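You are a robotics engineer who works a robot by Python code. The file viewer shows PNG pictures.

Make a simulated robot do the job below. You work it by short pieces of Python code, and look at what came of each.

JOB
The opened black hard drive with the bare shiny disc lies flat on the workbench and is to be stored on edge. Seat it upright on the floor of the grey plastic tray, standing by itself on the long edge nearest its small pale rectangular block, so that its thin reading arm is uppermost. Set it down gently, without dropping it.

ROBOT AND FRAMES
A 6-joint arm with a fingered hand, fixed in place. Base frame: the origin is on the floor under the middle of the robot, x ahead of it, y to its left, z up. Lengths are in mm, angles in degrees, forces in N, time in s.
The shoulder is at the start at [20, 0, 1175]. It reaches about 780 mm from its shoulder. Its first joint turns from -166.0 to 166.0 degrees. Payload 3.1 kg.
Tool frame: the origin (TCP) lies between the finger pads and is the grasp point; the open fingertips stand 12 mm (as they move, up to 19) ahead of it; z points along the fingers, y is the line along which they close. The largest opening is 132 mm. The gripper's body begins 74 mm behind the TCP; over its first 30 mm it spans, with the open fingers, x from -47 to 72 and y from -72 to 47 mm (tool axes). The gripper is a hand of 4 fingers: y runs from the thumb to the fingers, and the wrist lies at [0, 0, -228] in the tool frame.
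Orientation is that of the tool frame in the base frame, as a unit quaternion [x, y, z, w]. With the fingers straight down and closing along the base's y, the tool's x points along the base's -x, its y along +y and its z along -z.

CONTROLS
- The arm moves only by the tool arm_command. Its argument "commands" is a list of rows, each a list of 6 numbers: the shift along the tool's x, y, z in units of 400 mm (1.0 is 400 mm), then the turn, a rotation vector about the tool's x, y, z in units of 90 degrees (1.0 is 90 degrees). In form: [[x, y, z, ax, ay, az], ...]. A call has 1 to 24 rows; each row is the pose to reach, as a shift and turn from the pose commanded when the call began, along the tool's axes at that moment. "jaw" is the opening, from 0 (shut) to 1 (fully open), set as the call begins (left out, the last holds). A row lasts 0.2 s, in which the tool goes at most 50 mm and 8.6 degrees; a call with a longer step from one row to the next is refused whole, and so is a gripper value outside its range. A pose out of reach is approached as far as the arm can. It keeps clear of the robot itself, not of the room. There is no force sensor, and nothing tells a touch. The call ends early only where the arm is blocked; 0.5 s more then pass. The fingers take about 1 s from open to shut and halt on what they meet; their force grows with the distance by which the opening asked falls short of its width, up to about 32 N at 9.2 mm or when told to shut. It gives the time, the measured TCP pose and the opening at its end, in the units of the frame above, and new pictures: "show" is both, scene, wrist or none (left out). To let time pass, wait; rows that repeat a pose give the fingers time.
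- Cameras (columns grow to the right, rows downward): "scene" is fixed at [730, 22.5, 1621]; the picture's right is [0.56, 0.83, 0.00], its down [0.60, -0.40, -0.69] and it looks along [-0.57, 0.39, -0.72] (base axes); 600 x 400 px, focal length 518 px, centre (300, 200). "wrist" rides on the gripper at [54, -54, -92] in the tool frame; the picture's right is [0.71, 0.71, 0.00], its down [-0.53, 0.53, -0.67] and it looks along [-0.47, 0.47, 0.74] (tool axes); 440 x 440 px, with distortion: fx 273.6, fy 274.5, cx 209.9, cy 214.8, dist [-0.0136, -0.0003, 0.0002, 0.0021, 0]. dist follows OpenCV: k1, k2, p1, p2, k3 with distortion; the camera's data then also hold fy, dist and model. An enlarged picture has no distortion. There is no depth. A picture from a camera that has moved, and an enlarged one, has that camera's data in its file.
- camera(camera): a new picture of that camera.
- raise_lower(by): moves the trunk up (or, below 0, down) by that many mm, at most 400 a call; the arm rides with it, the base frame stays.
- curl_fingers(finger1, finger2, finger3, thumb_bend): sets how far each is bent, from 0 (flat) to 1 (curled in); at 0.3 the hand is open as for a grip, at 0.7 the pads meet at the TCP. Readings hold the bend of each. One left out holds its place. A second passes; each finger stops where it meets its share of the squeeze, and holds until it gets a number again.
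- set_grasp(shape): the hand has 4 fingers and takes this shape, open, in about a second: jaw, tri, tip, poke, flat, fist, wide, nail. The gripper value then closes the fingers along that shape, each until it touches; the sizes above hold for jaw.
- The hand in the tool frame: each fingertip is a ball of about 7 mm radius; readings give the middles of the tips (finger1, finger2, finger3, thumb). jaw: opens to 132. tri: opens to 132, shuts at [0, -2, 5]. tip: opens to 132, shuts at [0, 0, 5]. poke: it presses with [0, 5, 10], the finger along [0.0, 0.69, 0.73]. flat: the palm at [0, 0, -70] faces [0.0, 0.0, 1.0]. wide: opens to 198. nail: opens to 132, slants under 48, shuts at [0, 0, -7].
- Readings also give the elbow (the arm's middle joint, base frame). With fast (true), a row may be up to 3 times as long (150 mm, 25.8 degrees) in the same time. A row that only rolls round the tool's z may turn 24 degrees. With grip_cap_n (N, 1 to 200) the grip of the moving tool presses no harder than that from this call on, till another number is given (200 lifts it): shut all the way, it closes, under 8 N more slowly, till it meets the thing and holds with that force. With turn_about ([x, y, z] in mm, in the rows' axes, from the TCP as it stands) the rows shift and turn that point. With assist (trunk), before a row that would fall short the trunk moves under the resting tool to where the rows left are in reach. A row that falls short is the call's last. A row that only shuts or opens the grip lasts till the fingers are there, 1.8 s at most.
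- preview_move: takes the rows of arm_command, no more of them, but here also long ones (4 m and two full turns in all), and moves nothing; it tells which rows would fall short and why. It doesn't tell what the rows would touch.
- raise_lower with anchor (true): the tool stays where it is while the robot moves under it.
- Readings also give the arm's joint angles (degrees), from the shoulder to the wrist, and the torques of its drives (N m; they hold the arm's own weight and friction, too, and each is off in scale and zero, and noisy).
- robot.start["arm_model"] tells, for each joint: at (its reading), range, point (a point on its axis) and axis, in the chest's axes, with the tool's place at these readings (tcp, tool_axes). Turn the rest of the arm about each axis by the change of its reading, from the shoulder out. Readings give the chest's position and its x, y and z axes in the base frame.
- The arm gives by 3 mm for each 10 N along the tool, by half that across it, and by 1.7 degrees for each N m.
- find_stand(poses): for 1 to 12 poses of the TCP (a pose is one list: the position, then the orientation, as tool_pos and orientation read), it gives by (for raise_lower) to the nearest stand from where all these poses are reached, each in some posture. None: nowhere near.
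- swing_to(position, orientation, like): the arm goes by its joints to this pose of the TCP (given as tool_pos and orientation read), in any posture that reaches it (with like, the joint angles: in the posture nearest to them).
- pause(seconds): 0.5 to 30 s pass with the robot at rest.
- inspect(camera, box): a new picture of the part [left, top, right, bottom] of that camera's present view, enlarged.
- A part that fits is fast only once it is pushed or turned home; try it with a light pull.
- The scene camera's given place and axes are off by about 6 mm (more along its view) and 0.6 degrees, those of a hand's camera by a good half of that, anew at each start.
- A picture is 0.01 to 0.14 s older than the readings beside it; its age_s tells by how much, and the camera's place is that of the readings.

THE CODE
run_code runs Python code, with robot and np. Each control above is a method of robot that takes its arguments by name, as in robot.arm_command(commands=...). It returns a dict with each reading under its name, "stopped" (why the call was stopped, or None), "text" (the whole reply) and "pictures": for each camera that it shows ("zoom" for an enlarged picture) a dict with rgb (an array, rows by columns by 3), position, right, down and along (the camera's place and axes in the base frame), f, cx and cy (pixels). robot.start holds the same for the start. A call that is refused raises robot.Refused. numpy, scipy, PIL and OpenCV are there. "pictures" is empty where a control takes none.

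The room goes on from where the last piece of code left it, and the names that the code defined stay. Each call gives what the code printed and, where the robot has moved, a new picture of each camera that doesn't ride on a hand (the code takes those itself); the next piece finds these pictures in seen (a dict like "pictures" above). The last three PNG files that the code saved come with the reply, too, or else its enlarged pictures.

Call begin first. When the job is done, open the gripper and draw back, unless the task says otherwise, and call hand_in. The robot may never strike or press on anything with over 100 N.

Request:
begin()

```text
The code runs in /workdir/runs/start0.
t: 0.0
tool_pos: [346.2, 249.3, 1162.6]
orientation: [0.0, 1.0, -0.002, 0.0]
finger_gap: 131.9
shape: jaw
bend: [0.3, 0.3, 0.3, 0.3]
fingertips: [[72.0, 0.2, 5.0], [0.4, 72.3, 4.9], [-72.1, -0.8, 4.7], [0.0, -73.1, 4.1]]
joint angles: [-37.2, 22.8, 0.0, 79.4, 0.0, 77.8, -52.8]
joint torques: [-0.08, -9.48, -0.24, -4.66, -0.02, 0.01, 0.0]
elbow: [128.1, 83.1, 1411.8]
trunk travel left (down, up): [-300.0, 86.0]
chest position: [0.7, 1.5, 1175.3]
chest axes: [[1.0, -0.0002, -0.0009], [0.0002, 1.0, -0.0014], [0.0009, 0.0014, 1.0]]
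at 0 s; pictures: scene
```

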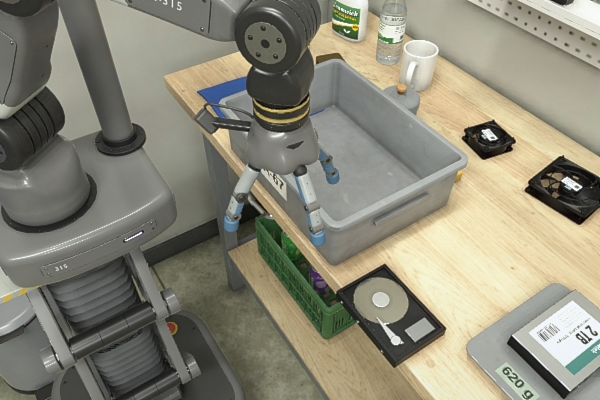

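```python
import numpy as np, json
from PIL import Image
print({k:(v if k!='pictures' else None) for k,v in robot.start.items()})
p=robot.start['pictures']['scene']
print({k:v for k,v in p.items() if k!='rgb'})
r=robot.inspect(camera='scene', box=[320,250,470,380]); Image.fromarray(r['pictures']['zoom']['rgb']).save('z1.png'); print(r['text'])
print({k:v for k,v in r['pictures']['zoom'].items() if k!='rgb'}, r['pictures']['zoom']['rgb'].shape)
r=robot.camera(camera='wrist'); Image.fromarray(r['pictures']['wrist']['rgb']).save('w.png');print({k:v for k,v in r['pictures']['wrist'].items() if k!='rgb'})
r=robot.inspect(camera='scene', box=[180,40,480,280]); Image.fromarray(r['pictures']['zoom']['rgb']).save('z2.png')
```

```text
{'stopped': None, 'text': 't: 0.0\ntool_pos: [346.2, 249.3, 1162.6]\norientation: [0.0, 1.0, -0.002, 0.0]\nfinger_gap: 131.9\nshape: jaw\nbend: [0.3, 0.3, 0.3, 0.3]\nfingertips: [[72.0, 0.2, 5.0], [0.4, 72.3, 4.9], [-72.1, -0.8, 4.7], [0.0, -73.1, 4.1]]\njoint angles: [-37.2, 22.8, 0.0, 79.4, 0.0, 77.8, -52.8]\njoint torques: [-0.08, -9.48, -0.24, -4.66, -0.02, 0.01, 0.0]\nelbow: [128.1, 83.1, 1411.8]\ntrunk travel left (down, up): [-300.0, 86.0]\nchest position: [0.7, 1.5, 1175.3]\nchest axes: [[1.0, -0.0002, -0.0009], [0.0002, 1.0, -0.0014], [0.0009, 0.0014, 1.0]]', 't': 0.0, 'tool_pos': [346.2, 249.3, 1162.6], 'orientation': [0.0, 1.0, -0.002, 0.0], 'finger_gap': 131.9, 'shape': 'jaw', 'bend': [0.3, 0.3, 0.3, 0.3], 'fingertips': [[72.0, 0.2, 5.0], [0.4, 72.3, 4.9], [-72.1, -0.8, 4.7], [0.0, -73.1, 4.1]], 'joint angles': [-37.2, 22.8, 0.0, 79.4, 0.0, 77.8, -52.8], 'joint torques': [-0.08, -9.48, -0.24, -4.66, -0.02, 0.01, 0.0], 'elbow': [128.1, 83.1, 1411.8], 'trunk travel left (down, up)': [-300.0, 86.0], 'chest position': [0.7, 1.5, 1175.3], 'chest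 axes': [[1.0, -0.0002, -0.0009], [0.0002, 1.0, -0.0014], [0.0009, 0.0014, 1.0]], 'pictures': None, 'arm_model': {'at': [-37.22, 22.82, 0.0, 79.41, 0.01, 77.75, -52.78], 'range': [[-164.0, 164.0], [-84.0, 118.0], [0.0, 0.0], [2.0, 147.0], [-164.0, 164.0], [-115.0, 115.0], [-172.0, 172.0]], 'point': [[19.1, -1.4, -150.4], [18.9, -1.6, 0.7], [44.3, 17.6, 76.7], [128.2, 81.2, 241.1], [201.2, 136.6, 255.7], [344.3, 245.4, 217.1], [344.4, 245.5, 147.1]], 'axis': [[0.0009, 0.0014, -1.0], [-0.6048, 0.7964, 0.0005], [0.0, 0.0, 0.0], [-0.6048, 0.7964, 0.0005], [0.7785, 0.5914, -0.2104], [-0.6048, 0.7964, 0.0007], [0.001, 0.0017, -1.0]], 'slides': [False, False, False, False, False, False, False], 'tcp': [344.5, 245.7, -10.8], 'tool_axes': [[-1.0, 0.0001, -0.001], [0.0001, 1.0, 0.0017], [0.001, 0.0017, -1.0]]}}
{'position': array([ 730. ,   22.5, 1621. ]), 'right': array([0.5584, 0.8296, 0.    ]), 'down': array([ 0.5984, -0.4028, -0.6926]), 'along': array([-0.5745,  0.3867, -0.7214]), 'f': 518.5, 'cx': 300.0, 'cy': 200.0, 'age_s': 0.022}
3.08 times; it has an f, cx and cy of its own
{'position': array([ 730. ,   22.5, 1621. ]), 'right': array([0.5584, 0.8296, 0.    ]), 'down': array([ 0.5984, -0.4028, -0.6926]), 'along': array([-0.5745,  0.3867, -0.7214]), 'f': 1595.3, 'cx': 7.7, 'cy': -153.8, 'age_s': 0.022} (400, 600, 3)
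{'position': array([ 293.1,  194.3, 1254.2]), 'right': array([-7.063e-01,  7.079e-01,  3.000e-04]), 'down': array([0.5275, 0.5258, 0.6674]), 'along': array([ 0.4723,  0.4715, -0.7447]), 'f': 273.6, 'cx': 209.9, 'cy': 214.8, 'fy': 274.5, 'dist': array([-0.0136, -0.0003,  0.0002,  0.0021,  0.    ]), 'model': 'radial', 'age_s': 0.037}
at 0 s; pictures: z1.png, w.png, z2.png
```

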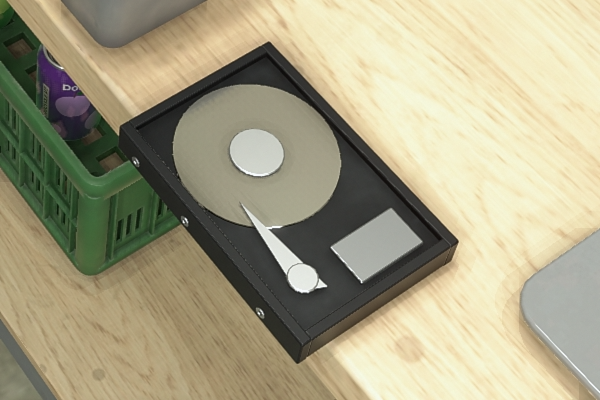

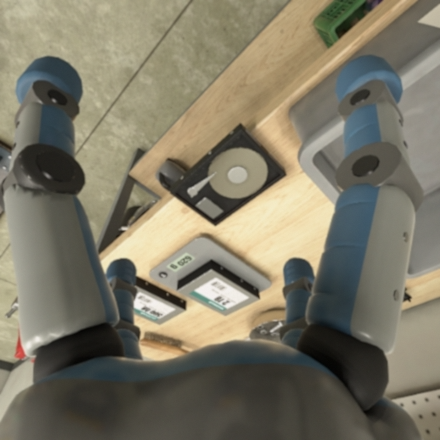

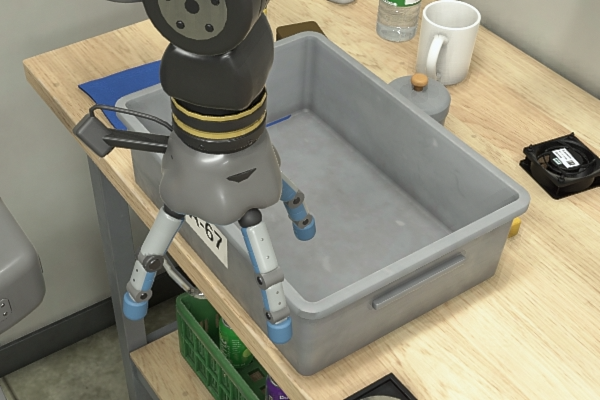

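```python
import cv2
from scipy.spatial.transform import Rotation as R
def ray(p,u,v):
    if 'dist' in p:
        K=np.array([[p['f'],0,p['cx']],[0,p['fy'],p['cy']],[0,0,1]])
        x,y=cv2.undistortPoints(np.array([[[u,v]]],float),K,np.array(p['dist']))[0,0]
    else:
        x,y=(u-p['cx'])/p['f'],(v-p['cy'])/p['f']
    d=np.array(p['along'])+x*np.array(p['right'])+y*np.array(p['down'])
    return np.array(p['position'],float),d/np.linalg.norm(d)
def tri(*obs):
    A=np.zeros((3,3));b=np.zeros(3);rs=[]
    for p,u,v in obs:
        o,d=ray(p,u,v);M=np.eye(3)-np.outer(d,d);A+=M;b+=M@o;rs.append((o,M))
    X=np.linalg.solve(A,b)
    return X.round(1),[round(float(np.linalg.norm(M@(X-o))),1) for o,M in rs]
def onz(p,u,v,z):
    o,d=ray(p,u,v);return (o+d*(z-o[2])/d[2]).round(1)
def proj(p,X):
    d=np.array(X,float)-p['position'];x=d@p['right']/(d@p['along']);y=d@p['down']/(d@p['along'])
    if 'dist' in p:
        k1,k2,p1,p2,k3=p['dist'];r2=x*x+y*y;k=1+k1*r2+k2*r2*r2
        xd=x*k+2*p1*x*y+p2*(r2+2*x*x);yd=y*k+p1*(r2+2*y*y)+2*p2*x*y
        return np.array([p['f']*xd+p['cx'],p['fy']*yd+p['cy']])
    return np.array([p['f']*x+p['cx'],p['f']*y+p['cy']])
def zoom(cam,box,name,up=1):
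    r=robot.inspect(camera=cam,box=box);p=r['pictures']['zoom']
    im=Image.fromarray(p['rgb']);im.save(name);return p
def shot(cam,name):
    p=robot.camera(camera=cam)['pictures'][cam];Image.fromarray(p['rgb']).save(name);return p
S1=zoom('scene',[320,250,470,380],'z1.png')
W1=zoom('wrist',[160,110,300,250],'z2.png')
print({k:v for k,v in W1.items() if k!='rgb'},W1['rgb'].shape)
```

```text
{'position': array([ 293.1,  194.3, 1254.2]), 'right': array([-7.063e-01,  7.079e-01,  3.000e-04]), 'down': array([0.5275, 0.5258, 0.6674]), 'along': array([ 0.4723,  0.4715, -0.7447]), 'f': 858.1, 'cx': 157.2, 'cy': 329.1, 'age_s': 0.037} (440, 440, 3)
at 0 s; pictures: z1.png, z2.png
```

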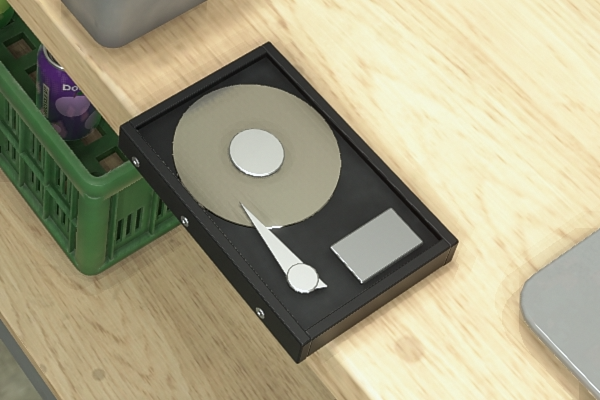

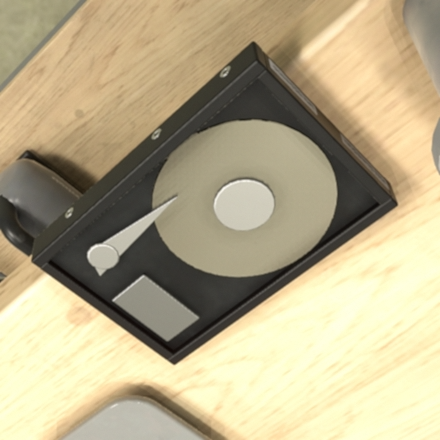

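```python
pts={'A':((120,125),(260,62)),'B':((269,41),(397,204)),'C':((459,241),(174,364)),'D':((303,345),(32,262)),'hub':((257,152),(244,205)),'piv':((302,277),(102,257)),'tip':((241,202),(178,194)),'Abot':((119,147),(253,42)),'s1':((135,161),(225,72)),'s2':((184,220),(156,133)),'s3':((260,313),(69,213))}
P={}
for k,(a,b) in pts.items():
    P[k],e=tri((S1,*a),(W1,*b));print(k,P[k],e)
for a,b in ['AB','BC','CD','DA']: print(a,b,np.linalg.norm(P[a]-P[b]))
S0=shot('scene','s.png')
Image.fromarray(S0['rgb']).resize((1200,800),Image.LANCZOS).save('s.png')
```

```text
A [371.7 333.3 919.7] [1.0, 1.0]
B [372.5 434.1 916.7] [1.8, 1.8]
C [518.6 433.  917.3] [0.6, 0.6]
D [517.6 332.1 919.4] [0.3, 0.3]
hub [423.3 382.9 917.1] [1.3, 1.3]
piv [490.9 354.4 919.9] [0.6, 0.6]
tip [441.2 357.2 916.6] [1.5, 1.5]
Abot [372.6 332.8 900.3] [1.4, 1.4]
s1 [388.  331.3 908.1] [1.3, 1.3]
s2 [429.5 330.9 907.9] [1.3, 1.3]
s3 [489.8 330.8 907.5] [0.5, 0.5]
A B 100.84780612388155
B C 146.10537293337302
C D 100.92680516096799
D A 145.90524322312754
at 0 s; pictures: s.png
```

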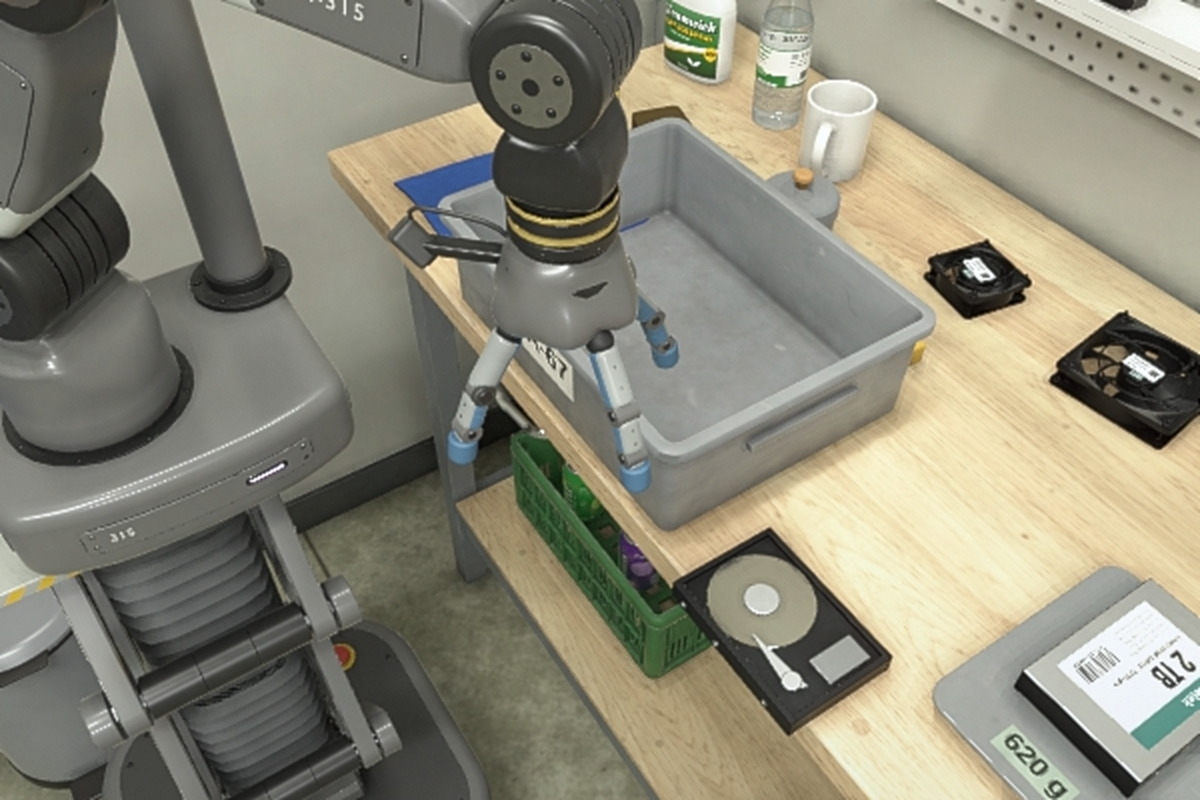

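```python
for n,(u,v) in {'bench corner':(165,77.5),'edge1':(317,262),'edge2':(420,384),'tray bot near':(334,264),'tray bot right':(447,205),'tray floor far':(333,105)}.items(): print(n,onz(S0,u,v,899))
for z in (990,1000,1010,1020):
    print(z,[onz(S0,u,v,z) for u,v in [(334,231),(470,160),(337,57),(217,98)]])
S2=zoom('scene',[325,275,415,375],'z1.png')
W2=zoom('wrist',[270,0,440,280],'z2.png')
S3=zoom('scene',[280,200,400,300],'z3.png')
```

```text
bench corner [-384.9  366.6  899. ]
edge1 [294.9 350.8 899. ]
edge2 [556.1 347.8 899. ]
tray bot near [314.8 372.7 899. ]
tray bot right [323.  635.4 899. ]
tray floor far [-57.7 645.9 899. ]
990 [array([314.7, 367.5, 990. ]), array([316.6, 674.1, 990. ]), array([-102.4,  685.2,  990. ]), array([-112.8,  381.7,  990. ])]
1000 [array([ 321.2,  362. , 1000. ]), array([ 323.2,  663.8, 1000. ]), array([ -89.2,  674.7, 1000. ]), array([ -99.5,  376. , 1000. ])]
1010 [array([ 327.8,  356.5, 1010. ]), array([ 329.7,  653.4, 1010. ]), array([ -76. ,  664.2, 1010. ]), array([ -86.1,  370.4, 1010. ])]
1020 [array([ 334.4,  351.1, 1020. ]), array([ 336.3,  643.1, 1020. ]), array([ -62.8,  653.6, 1020. ]), array([ -72.8,  364.7, 1020. ])]
at 0 s; pictures: z1.png, z2.png, z3.png
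```

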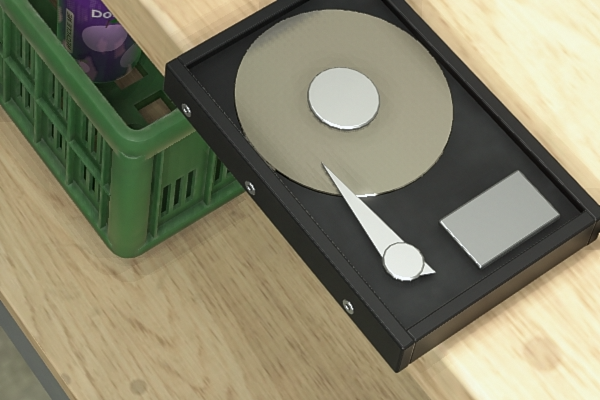

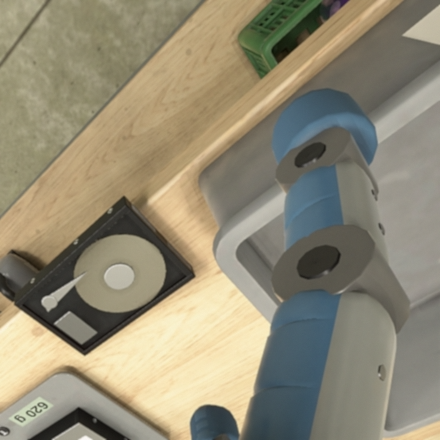

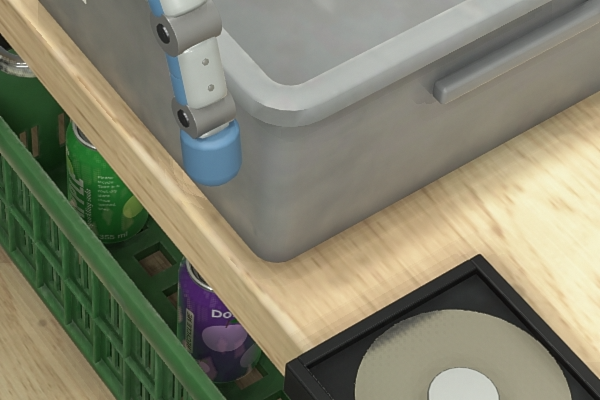

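```python
state={}
def upd(r):
    state.update({k:v for k,v in r.items() if k!='pictures'});return r
def pose():
    return np.array(state['tool_pos'],float),R.from_quat(state['orientation'])
def brief(r=None):
    s=state
    print('t',s['t'],'pos',s['tool_pos'],'q',s['orientation'],'gap',s['finger_gap'],'stopped',s.get('stopped'))
    print('  bend',s['bend'],'tips',s['fingertips']);print('  J',s['joint angles'],'T',s['joint torques'],'elbow',s['elbow'])
upd(robot.start)
cmd={'p':pose()[0],'R':pose()[1]}
def rows_to(p,Rt,step=30,astep=6,base=None):
    p0,R0=base if base else (cmd['p'],cmd['R'])
    dp=R0.inv().apply(np.array(p,float)-p0);rv=(R0.inv()*Rt).as_rotvec(degrees=True)
    n=int(max(1,np.ceil(np.linalg.norm(dp)/step),np.ceil(np.linalg.norm(rv)/astep)))
    return dp,rv,n
def move(p,Rt=None,step=30,astep=6,**kw):
    Rt=cmd['R'] if Rt is None else Rt
    p=np.array(p,float)
    while True:
        dp,rv,n=rows_to(p,Rt,step,astep)
        m=min(n,24)
        rows=[list(dp*(i+1)/n/400)+list(rv*(i+1)/n/90) for i in range(m)]
        r=upd(robot.arm_command(commands=rows,**kw))
        cmd['p']=cmd['p']+cmd['R'].apply(dp*m/n);cmd['R']=cmd['R']*R.from_rotvec(rv*m/n,degrees=True)
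        if r['stopped']:
            print('STOPPED',r['text']);cmd['p'],cmd['R']=pose();return r
        if m==n: return r
def grip(j,n=1,**kw):
    return upd(robot.arm_command(commands=[[0]*6]*n,jaw=j,**kw))
def frame(z,y):
    z=np.array(z,float);z/=np.linalg.norm(z);y=np.array(y,float);y-=z*(y@z);y/=np.linalg.norm(y)
    return R.from_matrix(np.c_[np.cross(y,z),y,z])
r=upd(robot.set_grasp(shape='tip'));print(r['text'])
for j in (0.6,0.4,0.25,0.15):
    grip(j);brief()
shot('wrist','w.png');zoom('scene',[180,110,390,260],'z1.png');
```

```text
t: 0.9
tool_pos: [346.1, 248.8, 1162.3]
orientation: [0.0, 1.0, -0.002, -0.001]
finger_gap: 132.0
shape: tip
bend: [0.06, 0.3, 0.06, 0.24]
fingertips: [[95.3, 0.0, -7.8], [0.4, 72.3, 4.9], [-95.0, -0.1, -8.1], [0.0, -73.1, 4.1]]
joint angles: [-37.2, 22.8, 0.0, 79.5, 0.0, 77.8, -52.8]
joint torques: [-0.36, -9.53, -0.56, -4.16, 0.01, 0.01, -0.1]
elbow: [128.1, 83.1, 1411.8]
trunk travel left (down, up): [-300.0, 86.0]
chest position: [0.7, 1.5, 1175.3]
chest axes: [[1.0, 0.0, -0.0009], [0.0, 1.0, -0.0014], [0.0009, 0.0014, 1.0]]
t 3.2 pos [344.1, 248.4, 1162.7] q [0.0, 1.0, -0.002, -0.001] gap 79.2 stopped None
  bend [0.07, 0.46, 0.07, 0.46] tips [[93.9, 0.3, -7.0], [0.7, 45.7, 4.8], [-93.5, 0.4, -7.1], [-0.6, -47.1, 5.3]]
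  J [-37.2, 22.4, 0.0, 79.7, 0.0, 77.9, -52.8] T [-0.17, -8.97, -0.23, -4.6, 0.03, 0.02, -0.05] elbow [126.0, 82.2, 1417.5]
t 4.7 pos [344.3, 248.5, 1162.6] q [0.0, 1.0, -0.002, -0.001] gap 50.6 stopped None
  bend [0.05, 0.54, 0.05, 0.55] tips [[95.2, -0.2, -10.1], [-0.2, 32.5, 4.8], [-96.0, -0.3, -9.5], [0.4, -32.8, 6.2]]
  J [-37.2, 22.4, 0.0, 79.7, 0.0, 77.9, -52.8] T [-0.09, -9.13, -0.33, -4.49, -0.03, 0.02, -0.12] elbow [127.8, 79.2, 1417.1]
t 6.0 pos [344.3, 248.5, 1162.6] q [0.0, 1.0, -0.002, -0.001] gap 32.8 stopped None
  bend [0.07, 0.61, 0.07, 0.6] tips [[94.8, -0.8, -7.1], [-0.1, 21.8, 4.7], [-94.7, -0.3, -6.7], [0.0, -23.0, 5.4]]
  J [-37.2, 22.4, 0.0, 79.7, 0.0, 77.9, -52.8] T [-0.36, -9.48, -0.29, -4.29, -0.02, 0.03, -0.12] elbow [127.8, 79.2, 1417.1]
t 7.2 pos [344.3, 248.5, 1162.6] q [0.0, 1.0, -0.002, -0.001] gap 17.3 stopped None
  bend [0.11, 0.71, 0.11, 0.65] tips [[89.3, 0.4, -4.1], [0.2, 9.1, 1.5], [-91.2, 0.3, -3.8], [-0.1, -11.8, 3.0]]
  J [-37.2, 22.4, 0.0, 79.7, 0.0, 77.9, -52.8] T [-0.46, -9.64, -0.54, -4.59, -0.04, -0.01, -0.09] elbow [127.8, 79.2, 1417.1]
at 7 s; pictures: scene, w.png, z1.png
```

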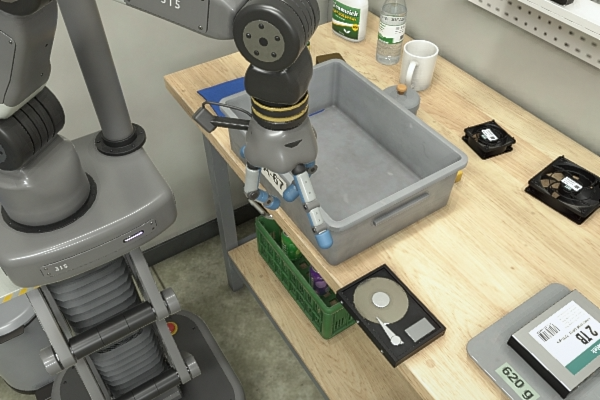

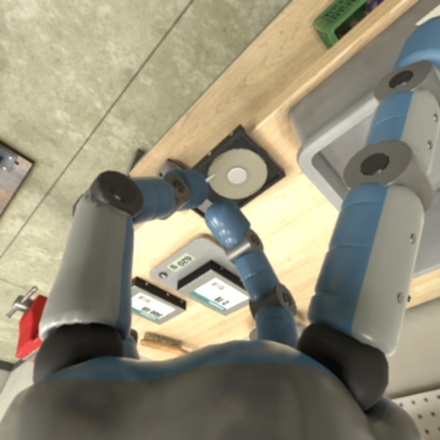

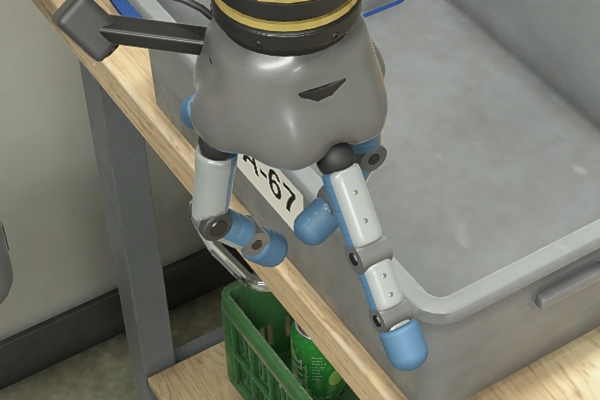

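```python
from scipy.optimize import least_squares
AM=robot.start['arm_model']
def fk(q,chest=None,allp=False):
    chest=np.array(state['chest position'] if chest is None else chest)
    Rt=R.identity();t=np.zeros(3);pts=[]
    for i in range(7):
        ax=np.array(AM['axis'][i]);pt=np.array(AM['point'][i])
        pts.append(Rt.apply(pt)+t+chest)
        if np.linalg.norm(ax)<.5: continue
        Ri=R.from_rotvec(ax/np.linalg.norm(ax)*(q[i]-AM['at'][i]),degrees=True)
        t=t+Rt.apply(pt-Ri.apply(pt));Rt=Rt*Ri
    p=Rt.apply(AM['tcp'])+t+chest;Ro=Rt*R.from_matrix(np.array(AM['tool_axes']).T)
    return (p,Ro,np.array(pts)) if allp else (p,Ro)
def ik(p,Rt,q0,chest=None):
    def f(x):
        q=np.insert(x,2,0);pp,RR=fk(q,chest);return np.r_[pp-p,(RR*Rt.inv()).as_rotvec()*300]
    s=least_squares(f,np.delete(np.array(q0,float),2));return np.insert(s.x,2,0).round(1),round(float(np.linalg.norm(s.fun)),2)
q0=state['joint angles']
def path(wps,q,n=6):
    p0,R0=wps[0]
    for p1,R1 in wps[1:]:
        rv=(R0.inv()*R1).as_rotvec()
        for i in range(1,n+1):
            q,e=ik(np.array(p0)+(np.array(p1)-np.array(p0))*i/n,R0*R.from_rotvec(rv*i/n),q)
        print(p1,q,e,'wrist',fk(q,allp=True)[2][5].round(0),'elbow',fk(q,allp=True)[2][3].round(0));p0,R0=p1,R1
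for name,yy,yd in [('thumb up',[0,0,-1],[0,-1,0]),('thumb down',[0,0,1],[0,1,0]),('f1 up',[1,0,0],[1,0,0])]:
    print(name)
    Rh=frame([0,1,0],yy);Rd=frame([0,0,-1],yd)
    Rm=frame([0,0,-1],[1,0,0]) if name!='thumb down' else Rd
    path([pose(),([445,250,1100],Rm),([445,250,1100],Rd),([445,270,1000],Rh),([445,270,909],Rh),([445,345,909],Rh),([445,400,1100],Rd),([180,490,1170],Rd),([180,490,990],Rd)],q0)
```

```text
thumb up
[445, 250, 1100] [-30.5  46.2   0.   53.9  -0.   79.9  30.5] 0.0 wrist [ 445.  250. 1328.] elbow [ 210.  112. 1342.]
[445, 250, 1100] [-30.5  46.2   0.   54.   -0.   79.9 120.5] 0.0 wrist [ 445.  250. 1328.] elbow [ 210.  112. 1342.]
[445, 270, 1000] [-5.7 73.1  0.  79.4 95.  87.3 27.4] 0.0 wrist [ 445.   42. 1000.] elbow [ 291.   27. 1224.]
[445, 270, 909] [-5.6 91.9  0.  60.9 95.  87.4 27.2] 0.0 wrist [445.  42. 909.] elbow [ 292.   27. 1134.]
[445, 345, 909] [-15.4  94.3   0.   54.3 103.2  82.   30.5] 0.0 wrist [445. 117. 909.] elbow [ 281.   72. 1122.]
[445, 400, 1100] [-43.3  68.1   0.   14.1  -0.   92.9 133.3] 43.45 wrist [ 406.  364. 1318.] elbow [ 214.  183. 1248.]
[180, 490, 1170] [-71.9  59.7   0.   14.1   0.  105.3 161.9] 9.93 wrist [ 176.  479. 1394.] elbow [  99.  241. 1286.]
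[180, 490, 990] [-71.9  59.    0.   53.3   0.   67.8 161.9] 0.0 wrist [ 180.  490. 1218.] elbow [  98.  240. 1289.]
thumb down
[445, 250, 1100] [-30.5  46.3   0.   53.9  -0.   79.9 -59.5] 0.0 wrist [ 445.  250. 1327.] elbow [ 211.  112. 1342.]
[445, 250, 1100] [-30.5  46.3   0.   53.9  -0.   79.9 -59.5] 0.0 wrist [ 445.  250. 1327.] elbow [ 211.  112. 1342.]
[445, 270, 1000] [  -5.7   73.1    0.    79.4   95.    87.3 -152.5] 0.0 wrist [ 445.   42. 1000.] elbow [ 291.   27. 1224.]
[445, 270, 909] [  -5.6   91.9    0.    60.9   95.    87.3 -152.8] 0.0 wrist [445.  42. 909.] elbow [ 292.   27. 1134.]
[445, 345, 909] [ -15.4   94.3    0.    54.3  103.2   82.  -149.5] 0.0 wrist [445. 117. 909.] elbow [ 281.   72. 1122.]
[445, 400, 1100] [-43.3  68.1   0.   14.1  -0.   92.9 -46.7] 43.59 wrist [ 406.  364. 1318.] elbow [ 214.  183. 1248.]
[180, 490, 1170] [-71.9  59.7   0.   14.1   0.  105.3 -18.1] 10.05 wrist [ 176.  479. 1394.] elbow [  99.  241. 1286.]
[180, 490, 990] [-71.9  59.1   0.   53.2   0.   67.8 -18.1] 0.0 wrist [ 180.  490. 1218.] elbow [  98.  240. 1289.]
f1 up
[445, 250, 1100] [-30.5  46.2   0.   53.9  -0.   79.9  30.5] 0.0 wrist [ 445.  250. 1328.] elbow [ 210.  112. 1342.]
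[445, 250, 1100] [-30.5  46.2   0.   53.9  -0.   79.9  30.5] 0.0 wrist [ 445.  250. 1328.] elbow [ 210.  112. 1342.]
[445, 270, 1000] [ -5.7  73.1   0.   79.4  95.   87.3 -62.5] 0.0 wrist [ 445.   42. 1000.] elbow [ 291.   27. 1224.]
[445, 270, 909] [ -5.6  91.9   0.   60.8  95.   87.3 -62.8] 0.0 wrist [445.  42. 909.] elbow [ 292.   27. 1134.]
[445, 345, 909] [-15.4  94.4   0.   54.2 103.2  82.  -59.4] 0.0 wrist [445. 117. 909.] elbow [ 281.   72. 1122.]
[445, 400, 1100] [-43.2  68.1   0.   14.1  -0.   92.9  43.2] 43.53 wrist [ 406.  363. 1318.] elbow [ 215.  183. 1248.]
[180, 490, 1170] [-71.9  59.7   0.   14.1   0.  105.3  71.9] 9.96 wrist [ 176.  479. 1394.] elbow [  99.  241. 1286.]
[180, 490, 990] [-71.9  59.    0.   53.3   0.   67.8  71.9] 0.0 wrist [ 180.  490. 1218.] elbow [  98.  240. 1289.]
at 7 s; pictures: none, as the robot has not moved
```

```python
grip(1.0)
Rd0=frame([0,0,-1],[0,1,0])
move([200,380,1150],Rd0);brief()
T1=shot('wrist','w1.png')
move([40,400,1150],Rd0);brief()
T2=shot('wrist','w2.png')
Image.fromarray(T1['rgb']).resize((880,880),Image.LANCZOS).save('w1.png');Image.fromarray(T2['rgb']).resize((880,880),Image.LANCZOS).save('w2.png')
```

```text
t 10.6 pos [199.0, 375.7, 1151.3] q [0.001, 1.0, 0.003, 0.0] gap 130.2 stopped None
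  bend [0.11, 0.3, 0.11, 0.31] tips [[89.3, 0.4, -4.1], [0.7, 72.7, 5.2], [-90.0, 0.8, -4.1], [0.1, -71.8, 4.7]]
  J [-64.4, 23.9, 0.0, 79.9, 0.2, 75.8, -25.6] T [0.14, -9.99, -0.62, -4.35, 0.11, -0.04, -0.13] elbow [80.8, 126.5, 1410.7]
t 12.8 pos [40.7, 399.6, 1152.5] q [0.001, 1.0, 0.003, 0.0] gap 130.2 stopped None
  bend [0.11, 0.3, 0.11, 0.31] tips [[89.3, 0.4, -4.1], [0.7, 72.7, 5.2], [-90.0, 0.8, -4.1], [0.1, -71.8, 4.7]]
  J [-87.1, 20.3, 0.0, 85.2, 0.1, 74.1, -2.8] T [0.24, -8.78, -0.32, -4.37, -0.01, 0.04, -0.11] elbow [26.6, 124.0, 1423.2]
at 13 s; pictures: scene, w1.png, w2.png
```

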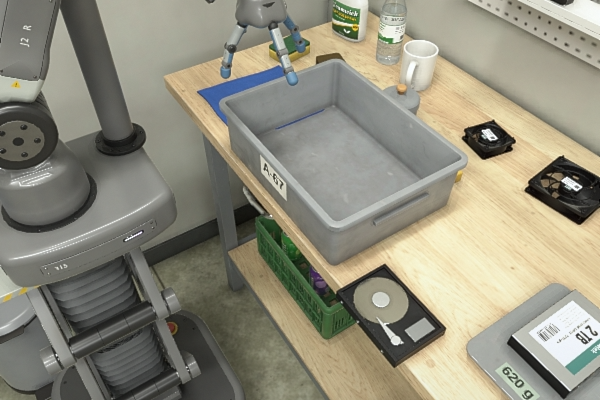

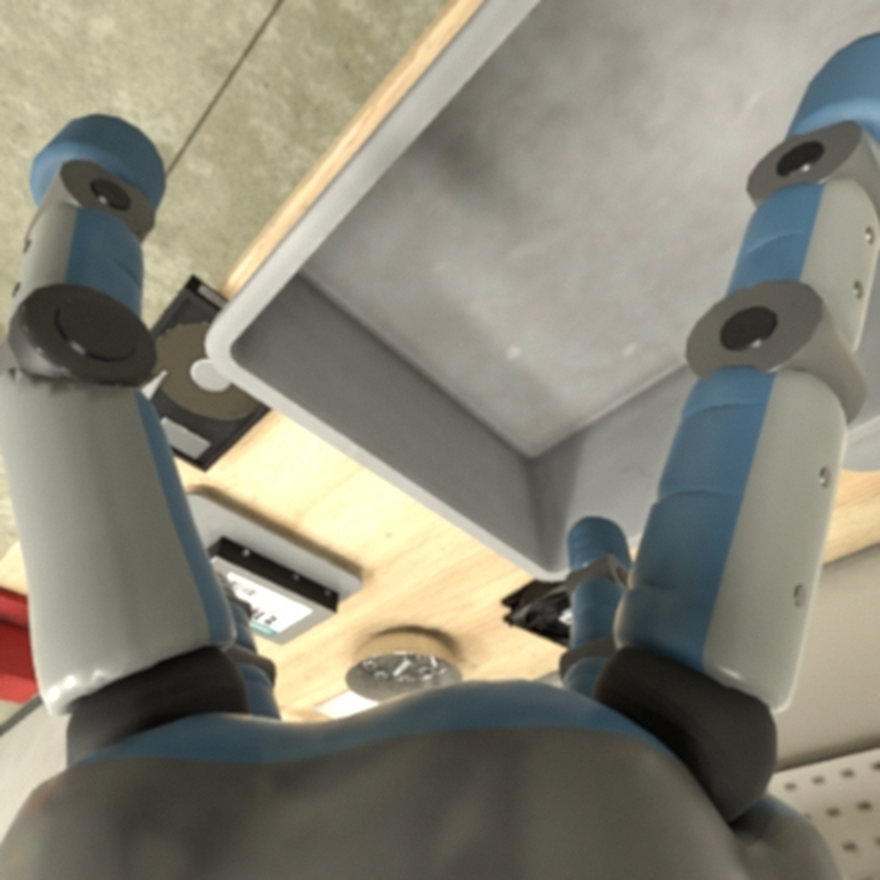

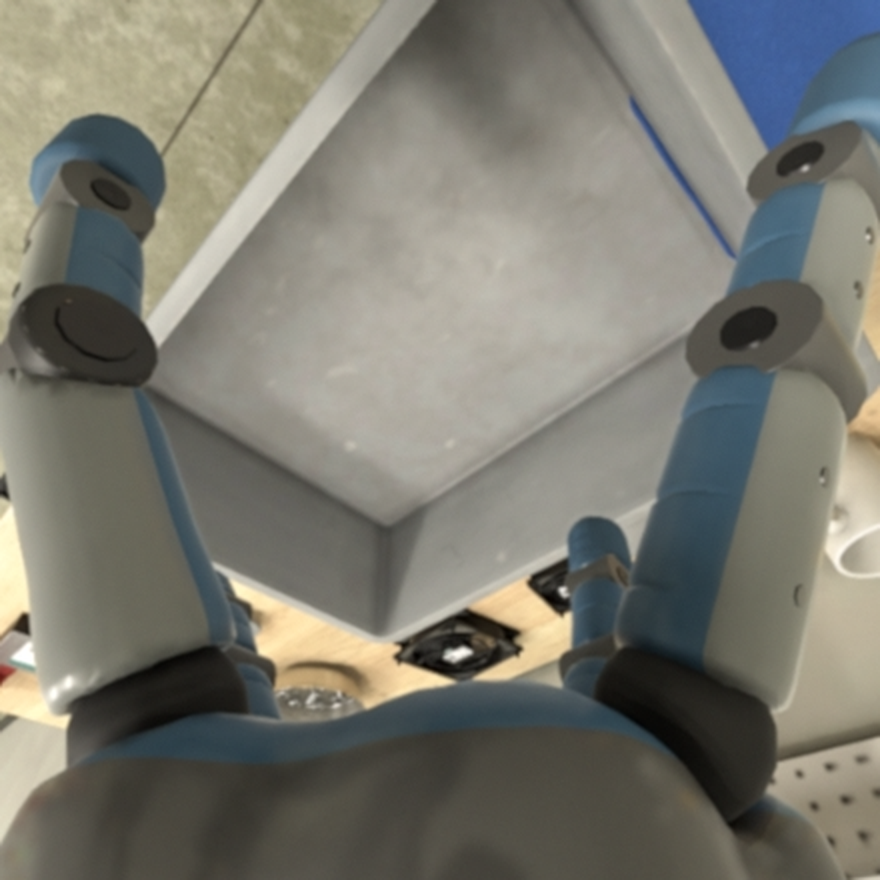

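```python
h=lambda u,v:((u+.5)/2-.5,(v+.5)/2-.5)
print('spot1',tri((T1,*h(514,352)),(T2,*h(351,445))))
print('spot2',tri((T1,*h(630,349)),(T2,*h(450,443))))
print('corner',tri((T1,*h(533,459)),(T2,*h(388,526))))
S4=zoom('scene',[205,45,475,270],'z1.png')
print(state['chest position'])
move([200,300,1150],Rd0)
move([430,220,1120],frame([0,0,-1],[1,0,0]));brief()
Rd=frame([0,0,-1],[0,-1,0])
move([445,250,1100],Rd);brief()
T3=shot('wrist','w1.png')
```

```text
spot1 (array([259. , 534.2, 902.4]), [0.0, 0.0])
spot2 (array([196.2, 592. , 904.1]), [0.1, 0.1])
corner (array([315.7, 630.7, 905.9]), [0.8, 0.8])
[-0.6, 3.1, 1175.2]
t 18.4 pos [430.2, 218.3, 1121.7] q [0.707, 0.707, 0.003, -0.002] gap 130.2 stopped None
  bend [0.11, 0.3, 0.11, 0.31] tips [[89.3, 0.4, -4.1], [0.7, 72.7, 5.2], [-90.0, 0.8, -4.1], [0.1, -71.8, 4.7]]
  J [-27.8, 36.5, 0.0, 66.0, 0.3, 77.2, 27.7] T [-0.81, -11.57, -0.6, -4.33, -0.08, -0.08, -0.06] elbow [190.5, 88.6, 1375.9]
t 22.5 pos [443.5, 248.7, 1100.8] q [1.0, 0.0, -0.002, -0.001] gap 130.2 stopped None
  bend [0.11, 0.3, 0.11, 0.31] tips [[89.3, 0.4, -4.1], [0.7, 72.7, 5.2], [-90.0, 0.8, -4.1], [0.1, -71.8, 4.7]]
  J [-30.1, 44.9, 0.0, 55.5, 0.3, 79.6, 120.1] T [-0.39, -12.74, -0.55, -4.07, 0.06, -0.12, -0.06] elbow [209.6, 108.2, 1345.2]
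at 22 s; pictures: scene, z1.png, w1.png
```

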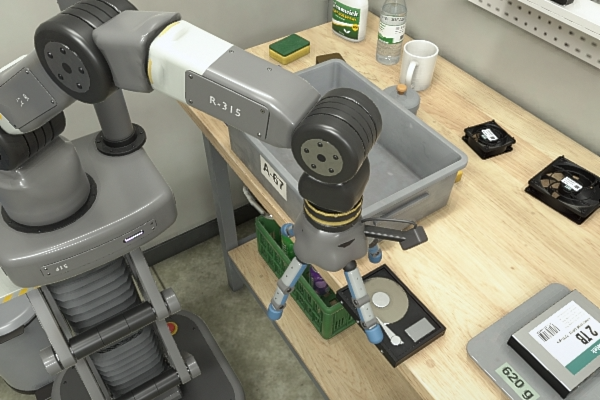

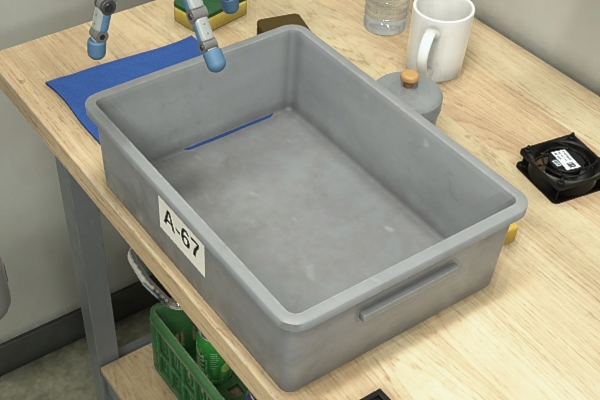

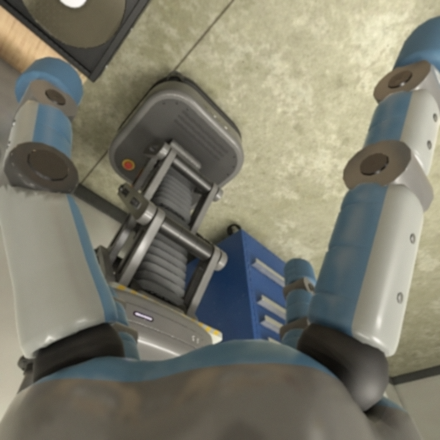

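```python
Rh=frame([0,1,0],[0,0,-1])
grip(0.5)
move([445,280,1000],Rh);brief()
move([445,285,945],Rh);brief()
V1=shot('wrist','w1.png');Image.fromarray(V1['rgb']).resize((880,880),Image.LANCZOS).save('w1.png')
```

```text
t 28.0 pos [444.2, 277.5, 998.9] q [-0.706, -0.001, 0.001, 0.708] gap 65.6 stopped None
  bend [0.08, 0.5, 0.08, 0.5] tips [[91.7, 0.4, -6.5], [-0.6, 40.2, 4.4], [-92.0, 0.0, -6.6], [0.2, -39.6, 5.1]]
  J [-6.7, 72.5, 0.0, 80.2, 95.9, 87.2, 27.1] T [-0.1, -13.06, -0.43, -3.1, 0.41, 0.73, -0.09] elbow [289.7, 30.8, 1224.5]
t 28.8 pos [443.3, 284.9, 943.9] q [-0.706, -0.002, 0.001, 0.708] gap 65.6 stopped None
  bend [0.08, 0.5, 0.08, 0.5] tips [[91.7, 0.4, -6.5], [-0.6, 40.2, 4.4], [-92.0, 0.0, -6.6], [0.2, -39.6, 5.1]]
  J [-7.6, 83.4, 0.0, 70.5, 96.7, 86.9, 25.9] T [0.34, -13.08, -0.43, -2.81, 0.36, 0.56, -0.11] elbow [293.3, 36.2, 1175.6]
at 29 s; pictures: scene, w1.png
```

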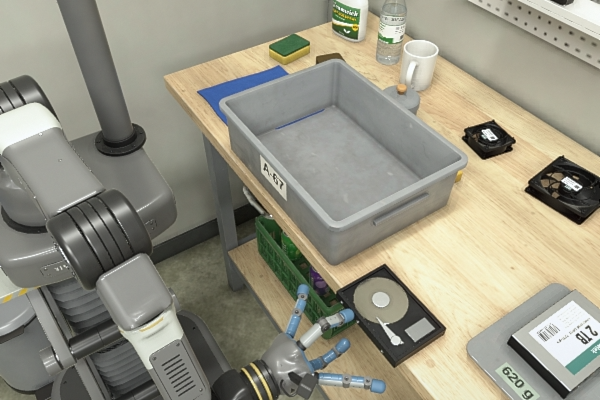

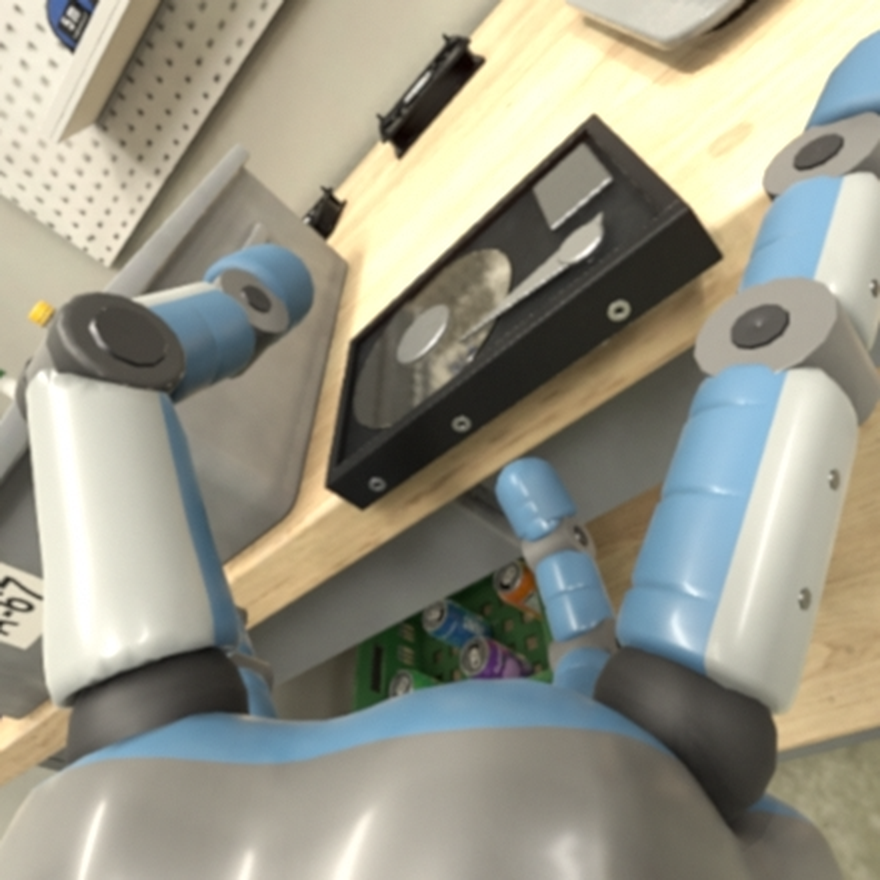

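```python
def big(p,name): Image.fromarray(p['rgb']).resize((880,880),Image.BICUBIC).save(name)
move([445,320,1010],Rh);V2=shot('wrist','w1.png');big(V2,'w1.png');brief()
move([445,285,1010],Rh)
move([465,280,870],Rh);V3=shot('wrist','w2.png');big(V3,'w2.png');brief()
```

```text
t 29.8 pos [443.0, 320.2, 1010.1] q [0.708, 0.001, 0.0, -0.706] gap 65.6 stopped None
  bend [0.08, 0.5, 0.08, 0.5] tips [[91.7, 0.4, -6.5], [-0.6, 40.2, 4.4], [-92.0, 0.0, -6.6], [0.2, -39.6, 5.1]]
  J [-12.2, 71.3, 0.0, 79.5, 100.6, 84.1, 28.6] T [0.01, -12.49, -0.15, -3.33, 0.3, 0.73, -0.09] elbow [284.7, 58.0, 1230.0]
t 32.3 pos [464.3, 281.5, 868.7] q [-0.707, 0.0, 0.001, 0.707] gap 65.6 stopped None
  bend [0.08, 0.5, 0.08, 0.5] tips [[91.7, 0.4, -6.5], [-0.6, 40.2, 4.4], [-92.0, 0.0, -6.6], [0.2, -39.6, 5.1]]
  J [-6.8, 107.1, 0.0, 34.9, 95.3, 86.0, 37.8] T [0.21, -12.61, 0.11, -3.62, 0.42, 0.55, -0.08] elbow [270.9, 28.9, 1064.1]
at 32 s; pictures: scene, w1.png, w2.png
```

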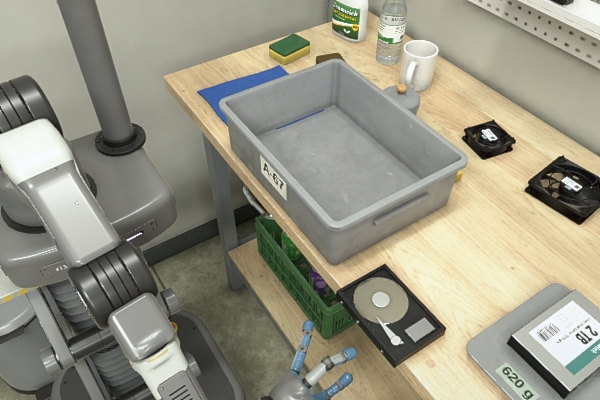

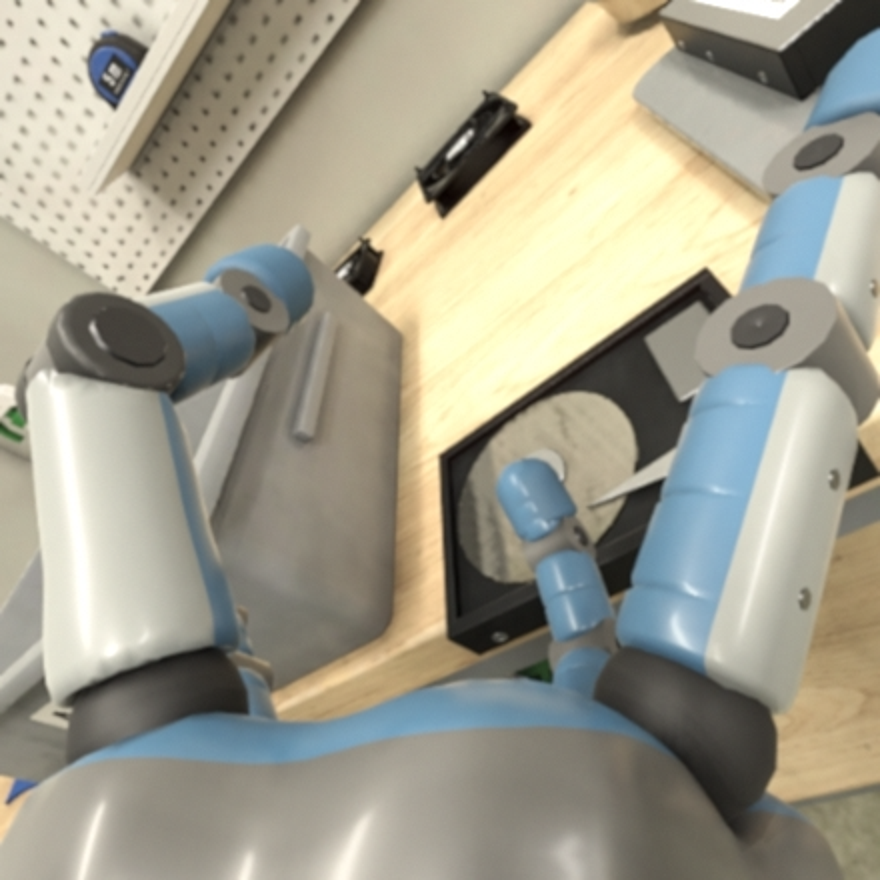

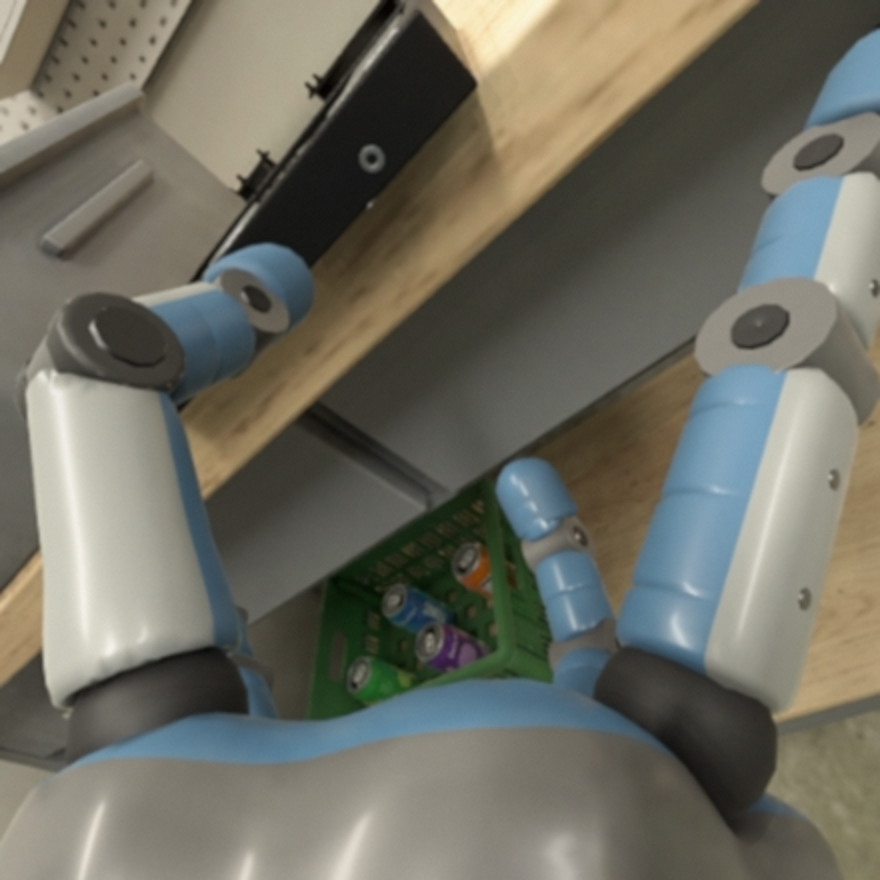

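```python
print('Dbot',tri((V1,*h(722,257)),(V3,*h(477,86))))
print('Dtop',tri((V1,*h(688,207)),(V3,*h(413,5))))
print('s3',tri((V1,*h(619,310)),(V3,*h(372,158))))
print('s1',tri((V1,*h(377,484)),(V2,*h(500,637))))
print('Abot',tri((V1,*h(362,509)),(V2,*h(479,654))))
print('Atop',tri((V1,*h(327,486)),(V2,*h(447,637))))
print('B',tri((V1,*h(351,340)),(V2,*h(441,455))))
print('C',tri((V1,*h(594,115)),(V2,*h(707,267))))
print('armtip',tri((V1,*h(460,339)),(V2,*h(588,507))))
# bench edge lines: planes through camera
def plane(p,a,b):
    o,d1=ray(p,*h(*a));_,d2=ray(p,*h(*b));n=np.cross(d1,d2);n/=np.linalg.norm(n);return n,n@o
def line(pl,x):
    A=np.array([n[1:] for n,c in pl]);b=np.array([c-n[0]*x for n,c in pl]);return np.linalg.lstsq(A,b,rcond=None)[0].round(1)
bot=[plane(V1,(250,637),(690,350)),plane(V3,(210,495),(757,3))]
print('bench lower edge',[line(bot,x) for x in (370,445,520)])
for u,v in [(235,582),(330,515),(730,215),(765,192)]: print(onz(V1,*h(u,v),899))
for u,v in [(280,703),(440,632)]: print(onz(V2,*h(u,v),899))
for u,v in [(490,75),(580,0)]: print(onz(V3,*h(u,v),899))
```

```text
Dbot (array([510.2, 332.1, 896.7]), [0.2, 0.2])
Dtop (array([510.2, 329.3, 917.2]), [0.2, 0.2])
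s3 (array([482.6, 330. , 903.6]), [0.0, 0.0])
s1 (array([379.1, 330.9, 902.7]), [0.4, 0.4])
Abot (array([363.4, 331.7, 896.6]), [0.5, 0.5])
Atop (array([362.1, 333.4, 913.7]), [0.7, 0.7])
B (array([364. , 431.6, 915.5]), [0.4, 0.4])
C (array([509.9, 434.9, 914. ]), [0.2, 0.2])
armtip (array([433.8, 355.6, 915.1]), [0.5, 0.5])
bench lower edge [array([344. , 862.1]), array([347. , 861.1]), array([350.1, 860. ])]
[272.1 338.9 899. ]
[345.5 337.9 899. ]
[518.2 342.9 899. ]
[527.4 341.9 899. ]
[221.4 350.7 899. ]
[343.9 347.1 899. ]
[514.  317.4 899. ]
[532.  304.7 899. ]
at 32 s; pictures: none, as the robot has not moved
```

```python
def Rpitch(th): return R.from_euler('x',-th,degrees=True)*Rh
move([445,270,960],Rh)
Rl=Rh*R.from_euler('z',-90,degrees=True)
move([440,285,945],Rl);V4=shot('wrist','w1.png');big(V4,'w1.png');brief()
move([440,285,1000],Rh)
move([440,375,1000],Rpitch(50));V5=shot('wrist','w2.png');big(V5,'w2.png');brief()
Z5=zoom('wrist',[130,60,360,290],'w3.png')
```

```text
t 37.0 pos [440.2, 283.7, 944.7] q [0.5, 0.5, 0.501, -0.499] gap 65.6 stopped None
  bend [0.08, 0.5, 0.08, 0.5] tips [[91.7, 0.4, -6.5], [-0.6, 40.2, 4.4], [-92.0, 0.0, -6.6], [0.2, -39.6, 5.1]]
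  J [-7.5, 82.6, 0.0, 72.6, 97.0, 86.8, -65.5] T [0.05, -12.36, -0.09, -2.84, 0.34, 0.77, 0.03] elbow [293.8, 35.1, 1179.7]
t 42.7 pos [440.2, 376.1, 1000.8] q [0.94, 0.0, 0.0, -0.341] gap 65.6 stopped None
  bend [0.08, 0.5, 0.08, 0.5] tips [[91.7, 0.4, -6.5], [-0.6, 40.2, 4.4], [-92.0, 0.0, -6.6], [0.2, -39.6, 5.1]]
  J [-28.4, 53.1, 0.0, 73.9, 52.8, 45.1, 82.3] T [0.04, -13.47, -0.23, -3.89, 0.45, -0.01, -0.14] elbow [231.5, 117.0, 1310.6]
at 43 s; pictures: scene, w1.png, w2.png, w3.png
```

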